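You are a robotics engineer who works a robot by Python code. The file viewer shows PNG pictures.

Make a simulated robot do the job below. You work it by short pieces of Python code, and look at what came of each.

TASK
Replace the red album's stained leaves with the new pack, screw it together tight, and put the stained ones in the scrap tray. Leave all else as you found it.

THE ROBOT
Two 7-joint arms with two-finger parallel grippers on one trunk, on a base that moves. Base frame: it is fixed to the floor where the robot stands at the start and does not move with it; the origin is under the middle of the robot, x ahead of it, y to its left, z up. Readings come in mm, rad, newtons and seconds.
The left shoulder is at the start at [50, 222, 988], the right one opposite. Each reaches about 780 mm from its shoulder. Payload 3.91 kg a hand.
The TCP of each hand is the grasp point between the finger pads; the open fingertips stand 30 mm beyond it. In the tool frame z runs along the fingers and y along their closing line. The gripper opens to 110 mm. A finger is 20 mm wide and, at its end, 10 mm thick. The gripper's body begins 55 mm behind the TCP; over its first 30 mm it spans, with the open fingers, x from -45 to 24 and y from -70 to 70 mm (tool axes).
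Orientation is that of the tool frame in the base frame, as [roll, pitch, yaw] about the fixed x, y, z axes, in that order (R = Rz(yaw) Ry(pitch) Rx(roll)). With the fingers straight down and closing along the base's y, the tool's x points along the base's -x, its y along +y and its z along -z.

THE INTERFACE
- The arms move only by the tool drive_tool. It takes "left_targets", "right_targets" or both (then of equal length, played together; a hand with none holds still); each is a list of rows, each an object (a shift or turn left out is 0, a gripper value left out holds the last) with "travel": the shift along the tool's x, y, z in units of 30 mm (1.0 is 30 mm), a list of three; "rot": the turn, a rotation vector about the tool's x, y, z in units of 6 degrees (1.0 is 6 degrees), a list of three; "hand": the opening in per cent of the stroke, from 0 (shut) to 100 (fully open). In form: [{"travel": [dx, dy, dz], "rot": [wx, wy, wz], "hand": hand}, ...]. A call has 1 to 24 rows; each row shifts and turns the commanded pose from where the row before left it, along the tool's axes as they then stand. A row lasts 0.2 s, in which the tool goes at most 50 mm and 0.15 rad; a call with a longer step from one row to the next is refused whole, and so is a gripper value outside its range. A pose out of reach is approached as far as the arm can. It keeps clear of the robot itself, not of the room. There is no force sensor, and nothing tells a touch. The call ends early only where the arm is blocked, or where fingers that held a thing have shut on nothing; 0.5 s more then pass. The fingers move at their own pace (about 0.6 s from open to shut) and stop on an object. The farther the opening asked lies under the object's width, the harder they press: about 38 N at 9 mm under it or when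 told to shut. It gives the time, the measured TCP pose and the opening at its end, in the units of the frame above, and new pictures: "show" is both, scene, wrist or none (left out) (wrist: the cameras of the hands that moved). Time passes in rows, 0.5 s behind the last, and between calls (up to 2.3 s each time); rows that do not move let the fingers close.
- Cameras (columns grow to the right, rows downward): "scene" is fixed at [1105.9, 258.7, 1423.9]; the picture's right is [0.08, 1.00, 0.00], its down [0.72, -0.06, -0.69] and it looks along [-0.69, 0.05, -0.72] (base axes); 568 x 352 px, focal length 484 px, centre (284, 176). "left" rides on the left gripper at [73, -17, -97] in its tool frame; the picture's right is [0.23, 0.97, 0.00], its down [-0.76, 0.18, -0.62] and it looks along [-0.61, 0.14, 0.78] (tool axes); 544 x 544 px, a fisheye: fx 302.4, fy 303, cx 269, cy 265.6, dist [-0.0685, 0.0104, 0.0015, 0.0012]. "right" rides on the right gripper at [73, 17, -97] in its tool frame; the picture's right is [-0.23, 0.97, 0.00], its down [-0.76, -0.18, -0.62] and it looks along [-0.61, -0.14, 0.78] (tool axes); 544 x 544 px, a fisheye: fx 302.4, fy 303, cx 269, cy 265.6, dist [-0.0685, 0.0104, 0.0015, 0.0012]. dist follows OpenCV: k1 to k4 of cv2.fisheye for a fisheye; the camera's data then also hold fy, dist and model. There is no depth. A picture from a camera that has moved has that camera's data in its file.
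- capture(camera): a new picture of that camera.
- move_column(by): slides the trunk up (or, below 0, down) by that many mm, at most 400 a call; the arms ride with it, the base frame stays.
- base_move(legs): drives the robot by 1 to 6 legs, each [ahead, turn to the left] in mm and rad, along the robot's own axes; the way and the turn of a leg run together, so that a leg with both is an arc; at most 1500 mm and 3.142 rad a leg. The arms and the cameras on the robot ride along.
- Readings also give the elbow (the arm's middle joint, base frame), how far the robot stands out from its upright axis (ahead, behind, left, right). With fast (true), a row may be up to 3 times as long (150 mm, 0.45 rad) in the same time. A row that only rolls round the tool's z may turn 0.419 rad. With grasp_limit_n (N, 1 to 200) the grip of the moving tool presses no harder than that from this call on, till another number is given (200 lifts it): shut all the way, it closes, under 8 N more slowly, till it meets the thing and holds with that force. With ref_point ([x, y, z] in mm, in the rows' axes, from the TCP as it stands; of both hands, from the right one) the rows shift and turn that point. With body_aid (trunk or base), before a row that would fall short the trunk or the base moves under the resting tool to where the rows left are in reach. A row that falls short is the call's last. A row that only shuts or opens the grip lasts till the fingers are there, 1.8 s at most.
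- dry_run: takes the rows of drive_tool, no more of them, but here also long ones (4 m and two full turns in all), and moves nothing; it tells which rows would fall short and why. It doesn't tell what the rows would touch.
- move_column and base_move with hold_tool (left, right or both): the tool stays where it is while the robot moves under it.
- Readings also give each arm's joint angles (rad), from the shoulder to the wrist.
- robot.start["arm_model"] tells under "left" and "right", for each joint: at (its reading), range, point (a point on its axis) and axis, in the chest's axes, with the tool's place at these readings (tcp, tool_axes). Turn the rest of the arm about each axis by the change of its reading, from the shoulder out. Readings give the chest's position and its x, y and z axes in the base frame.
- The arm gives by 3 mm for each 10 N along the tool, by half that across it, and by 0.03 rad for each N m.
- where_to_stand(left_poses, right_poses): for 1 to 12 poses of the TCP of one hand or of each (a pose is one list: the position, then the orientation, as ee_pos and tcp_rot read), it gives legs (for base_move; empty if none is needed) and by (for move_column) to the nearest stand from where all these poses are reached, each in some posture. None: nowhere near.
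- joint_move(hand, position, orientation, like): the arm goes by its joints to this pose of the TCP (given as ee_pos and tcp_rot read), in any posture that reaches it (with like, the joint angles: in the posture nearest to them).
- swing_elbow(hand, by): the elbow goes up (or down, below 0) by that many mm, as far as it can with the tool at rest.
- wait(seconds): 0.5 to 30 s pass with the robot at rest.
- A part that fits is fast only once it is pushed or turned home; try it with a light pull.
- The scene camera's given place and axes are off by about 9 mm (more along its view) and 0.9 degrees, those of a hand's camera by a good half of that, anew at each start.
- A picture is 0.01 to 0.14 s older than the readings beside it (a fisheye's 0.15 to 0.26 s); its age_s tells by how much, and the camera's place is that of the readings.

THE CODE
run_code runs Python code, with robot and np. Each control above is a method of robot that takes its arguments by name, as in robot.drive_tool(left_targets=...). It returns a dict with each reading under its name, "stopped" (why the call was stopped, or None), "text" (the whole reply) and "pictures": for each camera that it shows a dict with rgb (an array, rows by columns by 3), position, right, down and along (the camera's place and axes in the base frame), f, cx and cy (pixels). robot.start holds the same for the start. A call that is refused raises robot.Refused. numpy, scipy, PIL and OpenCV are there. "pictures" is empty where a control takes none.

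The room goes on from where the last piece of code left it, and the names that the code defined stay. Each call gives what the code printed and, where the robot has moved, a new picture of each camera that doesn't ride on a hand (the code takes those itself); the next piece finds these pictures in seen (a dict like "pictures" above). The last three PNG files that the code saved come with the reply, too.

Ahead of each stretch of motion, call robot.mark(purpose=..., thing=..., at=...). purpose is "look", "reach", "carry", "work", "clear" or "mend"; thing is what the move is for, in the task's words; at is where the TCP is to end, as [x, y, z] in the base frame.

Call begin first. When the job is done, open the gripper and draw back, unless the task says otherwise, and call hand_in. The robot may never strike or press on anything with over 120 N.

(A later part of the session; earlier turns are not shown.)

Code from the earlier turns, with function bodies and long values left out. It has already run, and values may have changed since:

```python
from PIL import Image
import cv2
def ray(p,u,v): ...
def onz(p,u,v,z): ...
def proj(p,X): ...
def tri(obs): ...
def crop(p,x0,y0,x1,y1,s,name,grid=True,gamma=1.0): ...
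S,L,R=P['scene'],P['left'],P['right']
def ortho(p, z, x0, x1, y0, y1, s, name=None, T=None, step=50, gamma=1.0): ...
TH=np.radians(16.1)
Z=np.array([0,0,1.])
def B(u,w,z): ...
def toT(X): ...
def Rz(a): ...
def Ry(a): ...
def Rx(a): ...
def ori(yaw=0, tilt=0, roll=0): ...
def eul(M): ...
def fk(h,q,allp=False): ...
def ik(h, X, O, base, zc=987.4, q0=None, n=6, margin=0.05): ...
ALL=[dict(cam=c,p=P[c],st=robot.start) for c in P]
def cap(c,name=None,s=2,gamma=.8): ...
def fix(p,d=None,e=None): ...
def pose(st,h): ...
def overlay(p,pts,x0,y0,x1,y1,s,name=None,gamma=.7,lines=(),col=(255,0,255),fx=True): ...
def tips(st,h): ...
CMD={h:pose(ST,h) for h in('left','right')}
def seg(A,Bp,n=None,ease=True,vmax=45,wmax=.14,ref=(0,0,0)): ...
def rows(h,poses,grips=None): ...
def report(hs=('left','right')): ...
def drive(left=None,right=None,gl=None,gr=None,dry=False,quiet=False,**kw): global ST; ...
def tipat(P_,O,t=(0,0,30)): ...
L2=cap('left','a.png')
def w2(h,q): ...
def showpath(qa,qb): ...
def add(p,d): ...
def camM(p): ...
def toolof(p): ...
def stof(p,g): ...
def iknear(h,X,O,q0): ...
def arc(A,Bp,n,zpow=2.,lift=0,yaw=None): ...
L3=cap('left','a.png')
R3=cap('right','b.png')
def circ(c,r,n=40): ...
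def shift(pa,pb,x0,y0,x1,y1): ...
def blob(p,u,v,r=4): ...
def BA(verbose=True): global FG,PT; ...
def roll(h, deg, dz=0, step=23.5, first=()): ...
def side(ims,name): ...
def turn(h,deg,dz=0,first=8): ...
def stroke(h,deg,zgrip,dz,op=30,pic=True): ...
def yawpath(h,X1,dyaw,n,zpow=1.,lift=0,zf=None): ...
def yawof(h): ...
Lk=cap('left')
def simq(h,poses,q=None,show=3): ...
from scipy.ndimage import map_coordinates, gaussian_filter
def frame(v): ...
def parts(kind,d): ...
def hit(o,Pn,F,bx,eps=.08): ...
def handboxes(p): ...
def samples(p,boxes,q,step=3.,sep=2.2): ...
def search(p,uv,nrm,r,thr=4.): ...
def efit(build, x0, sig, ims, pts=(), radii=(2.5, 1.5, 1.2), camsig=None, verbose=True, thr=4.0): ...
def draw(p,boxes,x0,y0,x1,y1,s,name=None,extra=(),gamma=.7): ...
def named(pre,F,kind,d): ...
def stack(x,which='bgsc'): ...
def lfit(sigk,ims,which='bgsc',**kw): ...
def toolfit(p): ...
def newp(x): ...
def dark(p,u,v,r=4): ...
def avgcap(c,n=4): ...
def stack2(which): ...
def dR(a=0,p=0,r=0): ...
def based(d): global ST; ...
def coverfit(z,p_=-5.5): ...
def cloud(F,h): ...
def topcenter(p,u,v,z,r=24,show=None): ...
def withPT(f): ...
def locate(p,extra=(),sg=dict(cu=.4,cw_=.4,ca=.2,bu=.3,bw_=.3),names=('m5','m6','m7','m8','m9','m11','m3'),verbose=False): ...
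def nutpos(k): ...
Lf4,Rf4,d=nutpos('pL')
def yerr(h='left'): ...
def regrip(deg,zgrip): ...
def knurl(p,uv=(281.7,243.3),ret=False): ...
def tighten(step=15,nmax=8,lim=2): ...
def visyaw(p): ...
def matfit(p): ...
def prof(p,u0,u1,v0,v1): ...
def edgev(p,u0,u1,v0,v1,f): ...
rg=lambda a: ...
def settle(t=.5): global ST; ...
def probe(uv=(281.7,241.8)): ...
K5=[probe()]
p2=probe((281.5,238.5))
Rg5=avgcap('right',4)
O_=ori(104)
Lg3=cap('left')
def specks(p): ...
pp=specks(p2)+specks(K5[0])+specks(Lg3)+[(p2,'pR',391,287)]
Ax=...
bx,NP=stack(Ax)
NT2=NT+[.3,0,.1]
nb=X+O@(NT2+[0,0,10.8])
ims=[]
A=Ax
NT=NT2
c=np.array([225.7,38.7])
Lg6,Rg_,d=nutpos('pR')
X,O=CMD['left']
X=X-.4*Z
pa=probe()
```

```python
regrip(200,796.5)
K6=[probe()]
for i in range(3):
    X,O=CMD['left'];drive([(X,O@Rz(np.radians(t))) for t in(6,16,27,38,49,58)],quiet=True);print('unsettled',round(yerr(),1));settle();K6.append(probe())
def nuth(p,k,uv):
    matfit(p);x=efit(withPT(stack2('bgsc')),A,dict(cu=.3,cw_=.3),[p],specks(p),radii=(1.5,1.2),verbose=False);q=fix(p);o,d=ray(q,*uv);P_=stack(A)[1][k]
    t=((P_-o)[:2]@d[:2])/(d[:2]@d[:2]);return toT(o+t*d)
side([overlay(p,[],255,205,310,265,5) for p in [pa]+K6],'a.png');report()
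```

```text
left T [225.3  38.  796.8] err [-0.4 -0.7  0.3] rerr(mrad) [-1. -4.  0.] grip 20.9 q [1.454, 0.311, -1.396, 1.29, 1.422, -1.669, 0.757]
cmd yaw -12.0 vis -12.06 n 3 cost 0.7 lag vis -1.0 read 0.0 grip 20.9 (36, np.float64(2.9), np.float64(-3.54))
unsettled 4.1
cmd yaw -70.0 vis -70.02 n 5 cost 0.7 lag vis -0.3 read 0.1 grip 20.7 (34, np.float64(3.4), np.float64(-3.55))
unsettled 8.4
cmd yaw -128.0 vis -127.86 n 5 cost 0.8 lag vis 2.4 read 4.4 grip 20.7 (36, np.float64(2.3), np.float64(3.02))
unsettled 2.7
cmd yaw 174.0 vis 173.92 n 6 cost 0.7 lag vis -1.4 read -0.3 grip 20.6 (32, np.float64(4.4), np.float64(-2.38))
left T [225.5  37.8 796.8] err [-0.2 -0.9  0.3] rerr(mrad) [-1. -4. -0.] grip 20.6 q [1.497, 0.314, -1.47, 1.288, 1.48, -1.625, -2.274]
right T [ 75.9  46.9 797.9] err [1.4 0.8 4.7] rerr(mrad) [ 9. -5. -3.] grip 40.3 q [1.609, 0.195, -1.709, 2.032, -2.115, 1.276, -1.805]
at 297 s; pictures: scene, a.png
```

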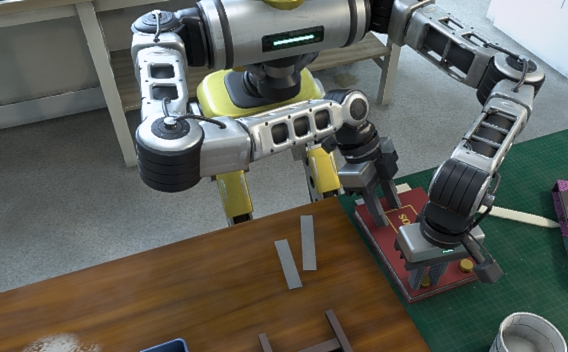

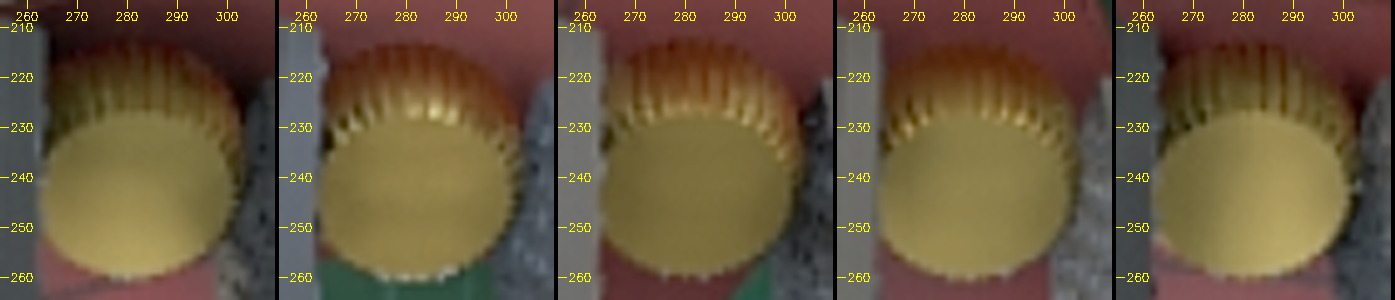

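```python
K7=[K6[-1]]
for i in range(6):
    X,O=CMD['left'];drive([(X,O@Rz(np.radians(3.)))],quiet=True);u_=round(yerr(),1);settle();print(u_,end=' ');K7.append(probe((281.7,243.3)))
print(knurl(K7[0]))
ims=[overlay(p,[],258,208,306,238,7) for p in K7]+[np.zeros((210,336,3),np.uint8)]
Image.fromarray(np.hstack([np.vstack(ims[:4]),np.vstack(ims[4:])])).save('a.png')
```

```text
10.1 cmd yaw 171.0 vis 171.18 n 6 cost 0.8 lag vis 3.1 read 3.1 grip 20.7 (32, np.float64(2.5), np.float64(-3.46))
7.4 cmd yaw 168.0 vis 168.06 n 6 cost 0.6 lag vis 1.0 read 2.4 grip 20.7 (28, np.float64(1.8), np.float64(3.34))
6.8 cmd yaw 165.0 vis 165.19 n 6 cost 0.7 lag vis 3.3 read 4.8 grip 20.7 (32, np.float64(1.0), np.float64(2.57))
4.2 cmd yaw 162.0 vis 161.9 n 6 cost 1.0 lag vis -1.7 read 0.2 grip 20.7 (32, np.float64(1.8), np.float64(2.76))
2.5 cmd yaw 159.0 vis 159.02 n 6 cost 1.0 lag vis 0.3 read 2.5 grip 20.6 (32, np.float64(0.6), np.float64(-1.0))
3.9 cmd yaw 156.0 vis 156.07 n 6 cost 0.9 lag vis 1.2 read 3.9 grip 20.7 (38, np.float64(1.3), np.float64(4.38))
(32, np.float64(3.9), np.float64(-2.03))
at 303 s; pictures: scene, a.png
```

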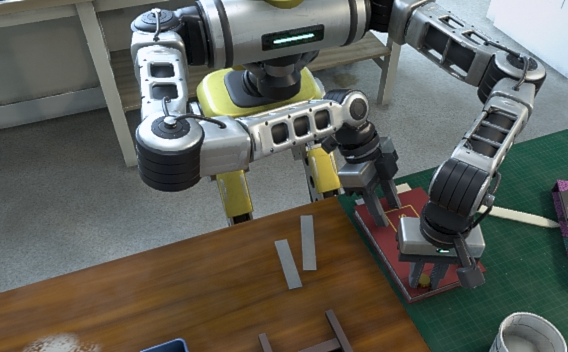

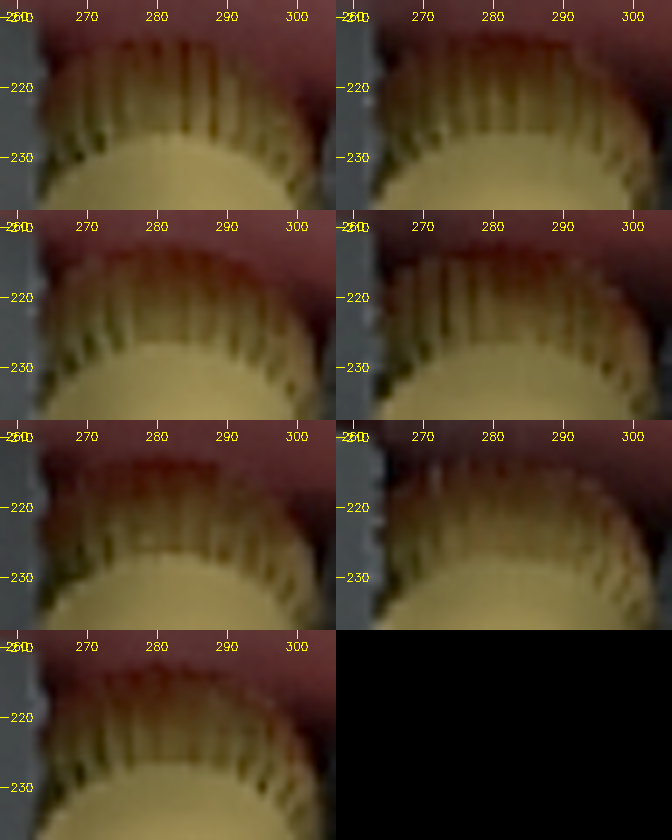

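```python
X,O=CMD['left']
robot.mark(purpose='clear',thing="red album's right screw",at=list(X+28*Z))
drive([(X,O),(X+8*Z,O),(X+20*Z,O),(X+28*Z,O),(X+28*Z,O),(X+28*Z,O)],gl=44)
Lz=avgcap('left',3);Rz1=avgcap('right',3);Sz=avgcap('scene',4)
print(matfit(Lz))
Az=efit(withPT(stack2('bgsc')),A,dict(cu=1,cw_=1,ca=.3,bu=1,bw_=1,gu=1,gw_=1),[Lz,Sz,Rz1],specks(Lz),radii=(2,1.5,1.2))
def nutfit(ps,k):
    ob=[]
    for p in ps:
        uv=proj(fix(p),stack(A)[1][k]+5.5*Z)[0];c_,r_=topcenter(p,*uv,776.);ob.append((fix(p),*proj(fix(p),c_)[0]))
    X,e=tri(ob);return toT(X),e
for p in(L2,L3,Lk): print(matfit(p))
overlay(Lz,[],80,130,380,300,4,'a.png');overlay(L3,[],200,130,500,300,4,'b.png')
side([overlay(p,[],258,278,298,322,10,gamma=.8) for p in(R3,Rg5,Rz1)],'c.png')
```

```text
left T [224.3  37.4 825.4] err [-1.4 -1.3  0.9] rerr(mrad) [ 3. -6. -0.] grip 43.7 q [1.545, 0.314, -1.457, 1.292, 1.511, -1.663, -2.581]
(6, np.float64(155.91), array([ 0.8,  0.2, -1.5]), array([226.4,  38.1, 825.8]), np.float64(0.7))
190 left 83 med 0.31; 192 scene 1 med 0.79; 191 right 336 med 0.19; m5 [-0.3 -0.4] m6 [-0.1 -0.7] m7 [-0.4 -0.2] m8 [-0.4  0.1] m9 [-0.1 -0.8] m11 [-0.4 -0.4] 
{'cu': (224.92, 0.12), 'cw_': (78.97, 0.22), 'ca': (0.28, 0.11), 'bu': (225.06, 0.15), 'bw_': (78.55, 0.5), 'gu': (225.51, 0.11), 'gw_': (77.16, 0.38)}
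190 left [-0.5 -1.   1.1] [-0.9 -1.5 -2.6]
192 scene [-0. -0.  0.] [0. 0. 0.]
191 right [-0.7 -0.3 -1.1] [ 0.7 -6.9  3.9]
(6, np.float64(-176.6), array([-0.6, -0.7, 22.4]), array([205.5, 149.1, 848.5]), np.float64(2.6))
(7, np.float64(164.83), array([ 0.3,  2.4, -2.8]), array([225.1, 117.4, 814.8]), np.float64(0.8))
(6, np.float64(150.86), array([ 3.9,  1.3, 20.3]), array([225.6,  38.1, 813.5]), np.float64(2.1))
at 305 s; pictures: scene, a.png, b.png, c.png
```

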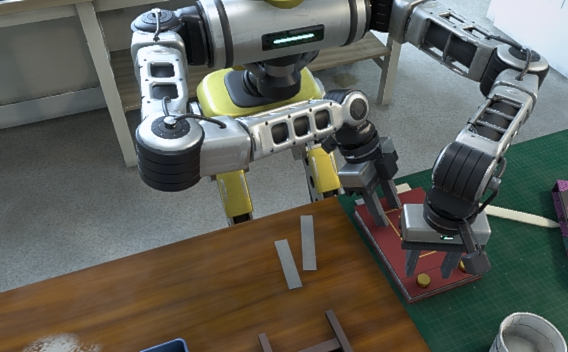

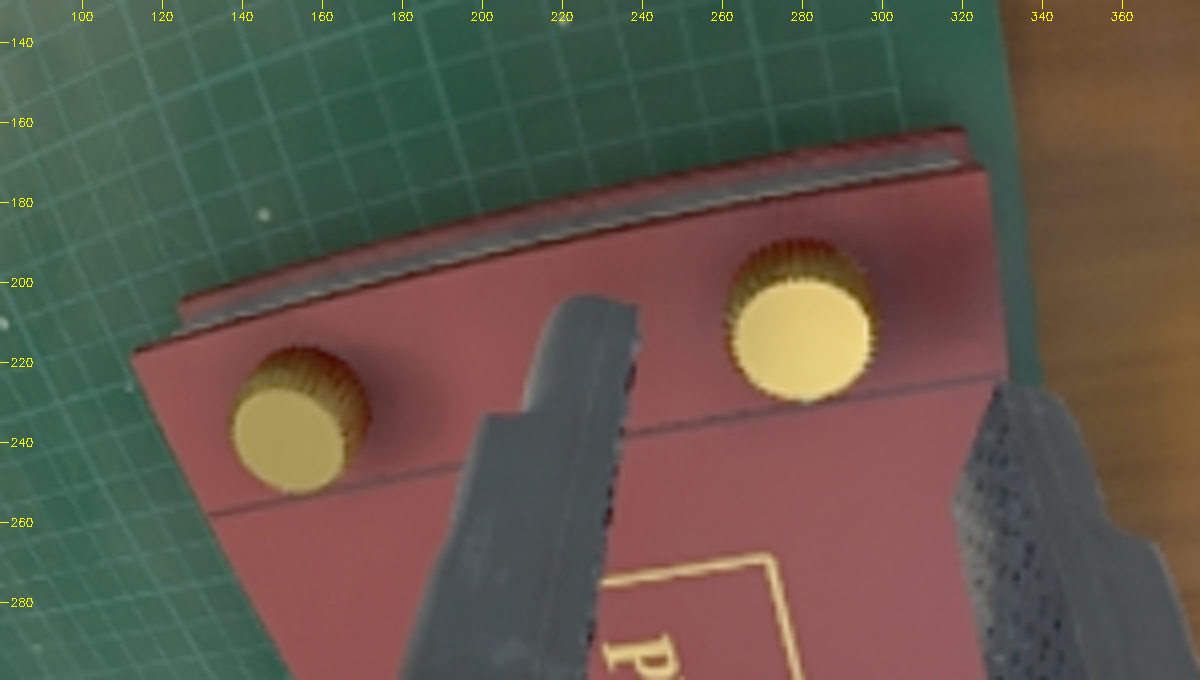

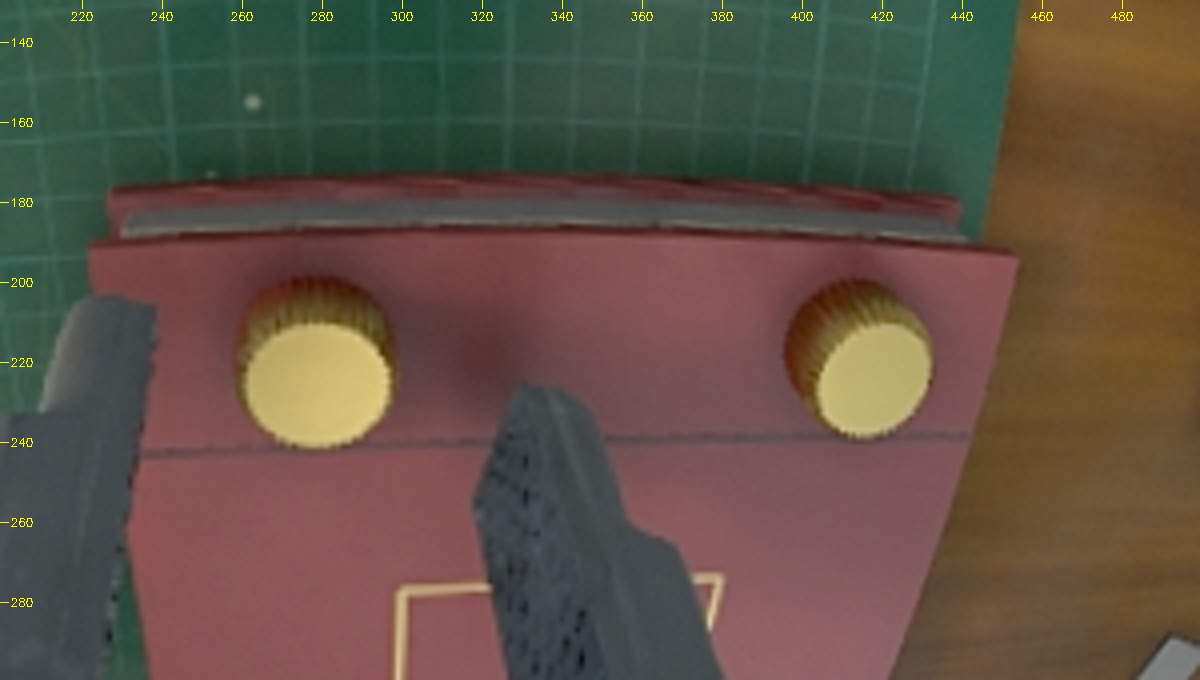

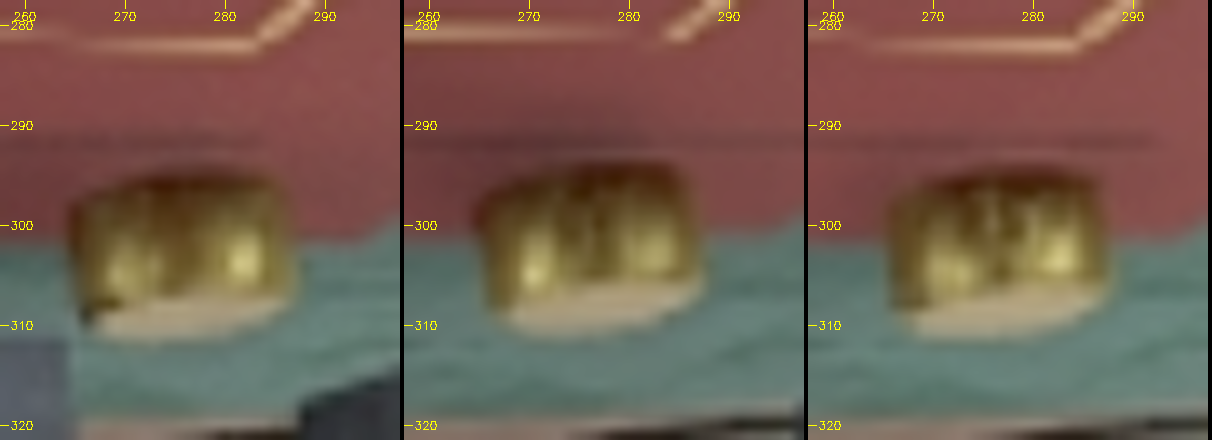

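```python
rs=[e for e in ALL if e['cam']=='right' and e['p']['id']>=Rg5['id']]
ims=[]
for e in [ALL[R3['id']]]+rs:
    p=e['p'];du=int(p is not R3)
    print(p['id'],e['st']['clock'],'cover',edgev(p,242,252,297,306,rg),edgev(p,289+du,293+du,297,306,rg),'mat',edgev(p,305,312,312,321,rg),'top',[edgev(p,u+du,u+3+du,308,316,rg) for u in(270,275,280)])
    ims.append(overlay(p,[],262,288,294,318,8,gamma=.8))
k=(len(ims)+2)//3
Image.fromarray(np.vstack([np.hstack(ims[i:i+k]+[np.zeros_like(ims[0])]*(k-len(ims[i:i+k]))) for i in range(0,len(ims),k)])).save('a.png')
```

```text
10 18.7 cover 301.9 301.82 mat 317.8 top [np.float64(311.81), np.float64(311.57), np.float64(310.75)]
165 239.5 cover 301.85 300.87 mat 317.53 top [np.float64(311.19), np.float64(310.95), np.float64(310.01)]
170 249.8 cover 301.25 300.65 mat 317.36 top [np.float64(310.66), np.float64(310.44), np.float64(309.95)]
172 254.2 cover 301.72 300.7 mat 317.33 top [np.float64(310.77), np.float64(310.55), np.float64(309.81)]
174 258.2 cover 301.74 300.66 mat 317.33 top [np.float64(310.67), np.float64(310.58), np.float64(309.94)]
176 266.0 cover 301.76 300.62 mat 317.3 top [np.float64(310.83), np.float64(310.69), np.float64(310.01)]
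178 273.8 cover 301.79 300.72 mat 317.44 top [np.float64(310.99), np.float64(310.73), np.float64(310.04)]
191 304.7 cover 301.92 301.59 mat 317.52 top [np.float64(311.5), np.float64(311.39), np.float64(310.43)]
at 305 s; pictures: a.png
```

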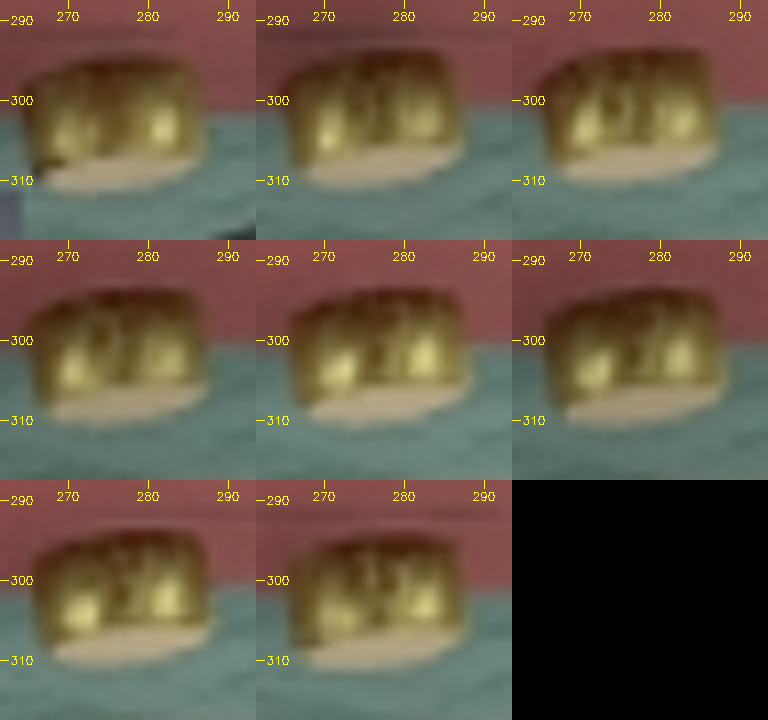

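```python
out=[]
for p in [Lg6,pa]+K7+[Lz]:
    matfit(p);x=efit(withPT(stack2('bgsc')),A,dict(cu=.3,cw_=.3),[p],specks(p),radii=(1.5,1.2),verbose=False)
    uv=proj(fix(p),B(225,118.5,776))[0];c_,r_=topcenter(p,*uv,776.)
    q=fix(p);a0=np.arctan2(*(q['position']-c_)[[1,0]]);a=TH+np.radians(np.arange(-95,15,.25));g=p['rgb'].astype(float)[...,:2].sum(2)
    im=np.array([map_coordinates(g,proj(q,c_+np.c_[10.7*np.cos(a),10.7*np.sin(a),np.full(len(a),-dz)])[:,::-1].T,order=3) for dz in np.arange(1,7,.12)])
    im=im/gaussian_filter(im,(0,25));out.append(np.clip(128+600*(im-1),0,255));pr=(im.mean(0)-1)*np.hanning(len(a));s=(pr*np.exp(-36j*a)).sum()
    print(ALL[p['id']]['st']['clock'],toT(c_),r_,round(abs(s),1),round(-np.degrees(np.angle(s))/36,1))
Image.fromarray(cv2.resize(np.vstack(out).astype(np.uint8),None,fx=2,fy=1.5)).save('a.png')
for p in(L3,Lk,Lz):
    matfit(p);x=efit(withPT(stack2('bgsc')),A,dict(cu=1,cw_=1,ca=.5,bu=1,bw_=1,gu=1,gw_=1),[p],specks(p),radii=(2,1.5,1.2),verbose=False);F=frame([x['cu'],x['cw_'],0,x['ca']])
    for w_ in ((118.5,38.5) if p is not Lk else (38.5,)):
        uv=proj(fix(p),B(225,w_,776))[0];c_,r_=topcenter(p,*uv,776.);print(p['id'],(F[1].T@(c_-F[0])).round(2),r_)
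```

```text
254.2 [224.8 119.4 776. ] 9.49 4.0 -0.6
287.5 [224.4 120.  776. ] 9.54 2.4 -0.2
297.3 [224.6 119.4 776. ] 9.53 3.4 -1.6
298.2 [224.7 119.4 776. ] 9.54 3.0 -2.4
299.2 [224.5 119.5 776. ] 9.56 2.6 -2.6
300.2 [224.7 119.4 776. ] 9.5 4.1 -0.7
301.2 [224.6 119.6 776. ] 9.46 10.8 -0.3
302.2 [224.6 119.8 776. ] 9.46 6.5 -0.3
303.2 [224.7 119.8 776. ] 9.46 5.9 -0.5
304.7 [224.8 119.5 776. ] 9.43 2.4 -2.1
9 [ -2.41  40.05 776.  ] 9.26
9 [ -2.04 -40.95 776.  ] 9.32
38 [ -1.98 -40.1  776.  ] 9.18
190 [1.000e-02 4.056e+01 7.760e+02] 9.43
190 [ 3.000e-01 -4.044e+01  7.760e+02] 9.22
at 305 s; pictures: a.png
```

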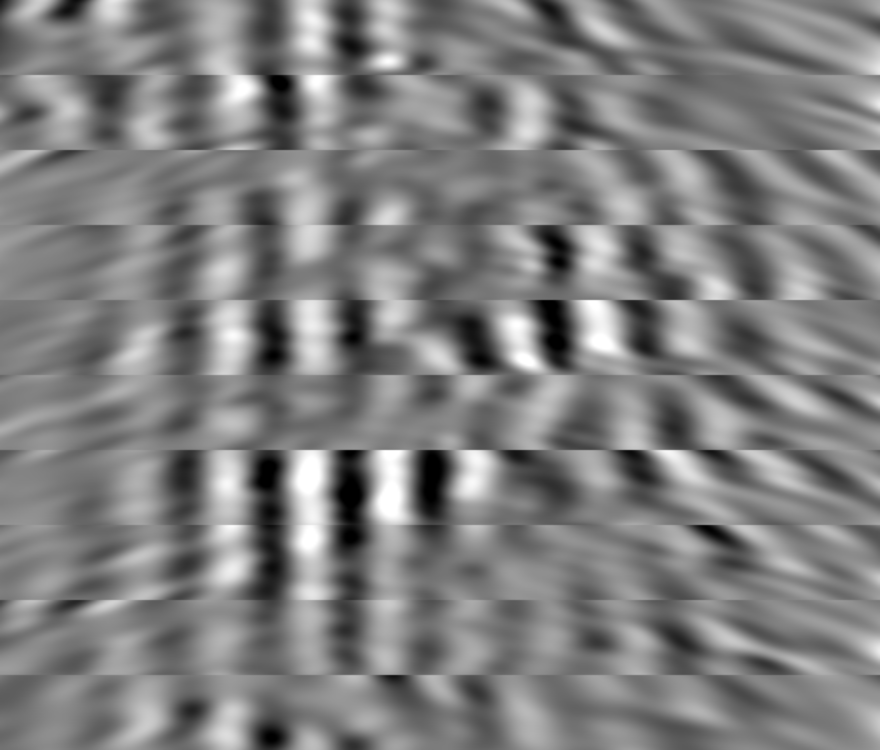

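```python
XL,OL=CMD['left'];XR,OR_=CMD['right']
robot.mark(purpose='clear',thing="red album",at=list(B(110,270,900)))
pl=[(XL+10*Z,OL),(XL+25*Z,OL)];pl+=arc(pl[-1],(B(110,270,900),Rz(np.radians(40))@OL),9,zpow=.7)
pr=[(XR+4*Z,OR_),(XR+14*Z,OR_)];pr+=arc(pr[-1],(B(50,-130,900),ori(5,22)),9,zpow=.6)
drive(pl+[pl[-1]],pr)
Rend=avgcap('right',2);Send=avgcap('scene',3);Lend=cap('left')
Image.fromarray(cv2.resize(Rend['rgb'],None,fx=2,fy=2,interpolation=cv2.INTER_CUBIC)).save('a.png')
side([overlay(p,[],340,170,495,310,4,gamma=.9) for p in(S,Send)],'b.png')
print(shift(S,Send,412,268,434,290),shift(S,Send,455,254,476,274),shift(S,Send,405,235,447,262))
```

```text
left T [109.4 269.7 900.6] err [-0.6 -0.3  0.6] rerr(mrad) [ 3. -5. -2.] grip 43.7 q [1.667, 1.131, -1.346, 1.902, 1.709, -1.85, -2.065]
right T [  49.4 -133.5  899.8] err [-0.6 -3.5 -0.2] rerr(mrad) [ 9. -1. -5.] grip 40.4 q [1.833, 0.698, -1.464, 2.347, -1.621, 1.614, -1.578]
(array([0.45, 0.66]), 0.984) (array([0.66, 0.89]), 0.987) (array([1.07, 0.65]), 0.98)
at 308 s; pictures: scene, a.png, b.png
```

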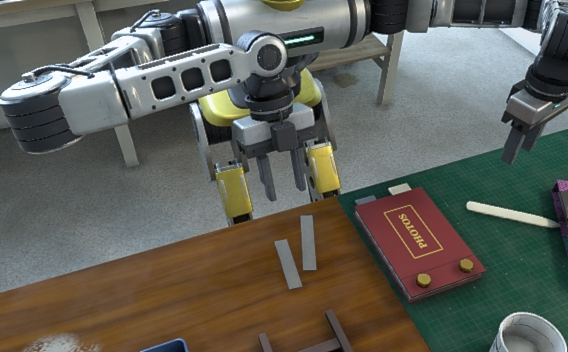

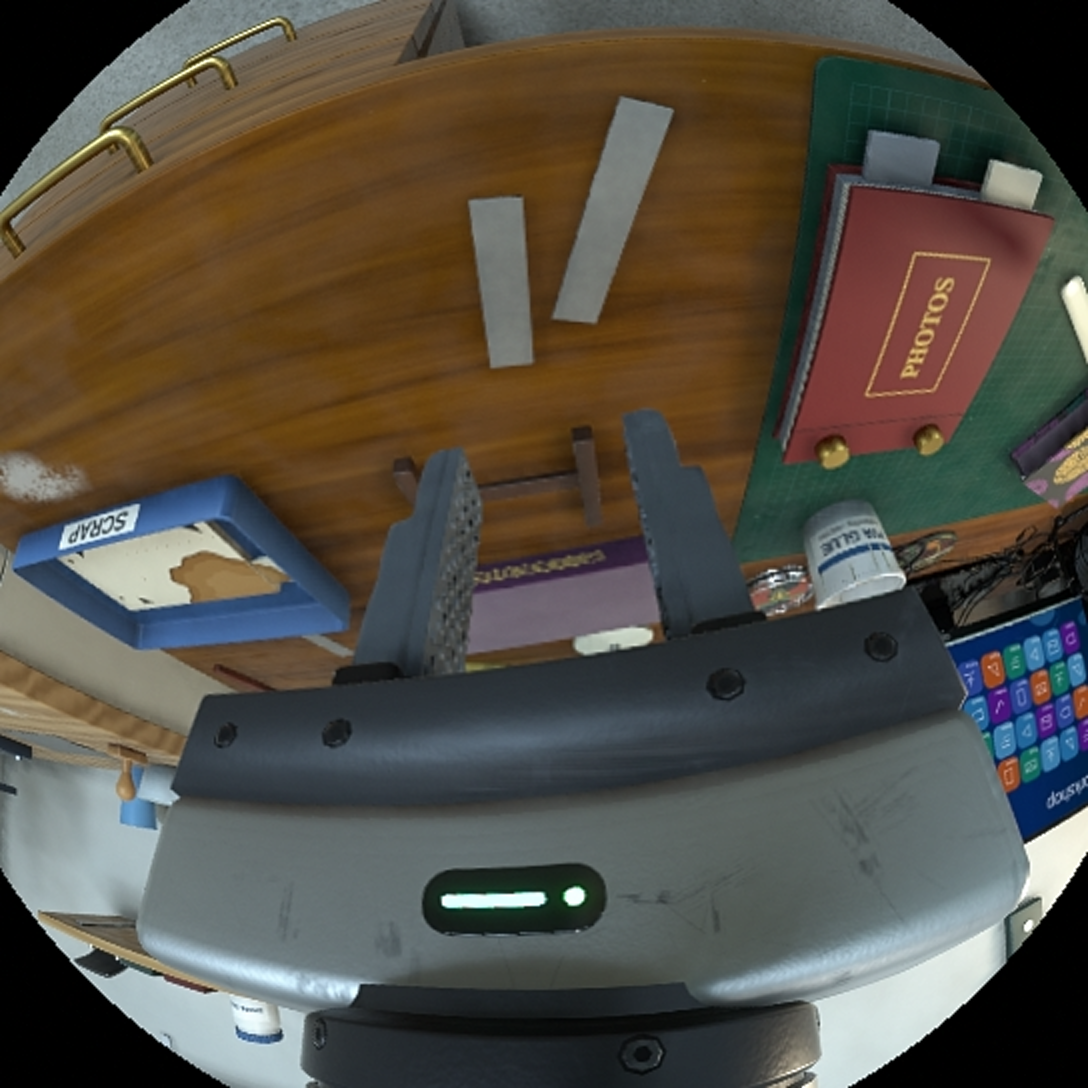

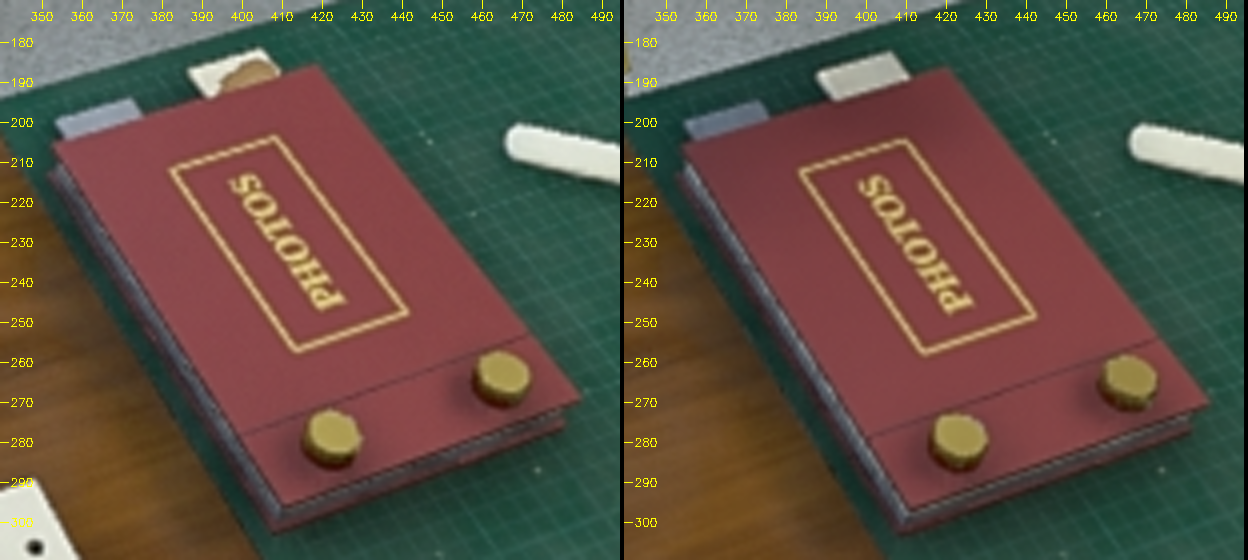

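Request:
hand_in()

```text
Handed in.
```

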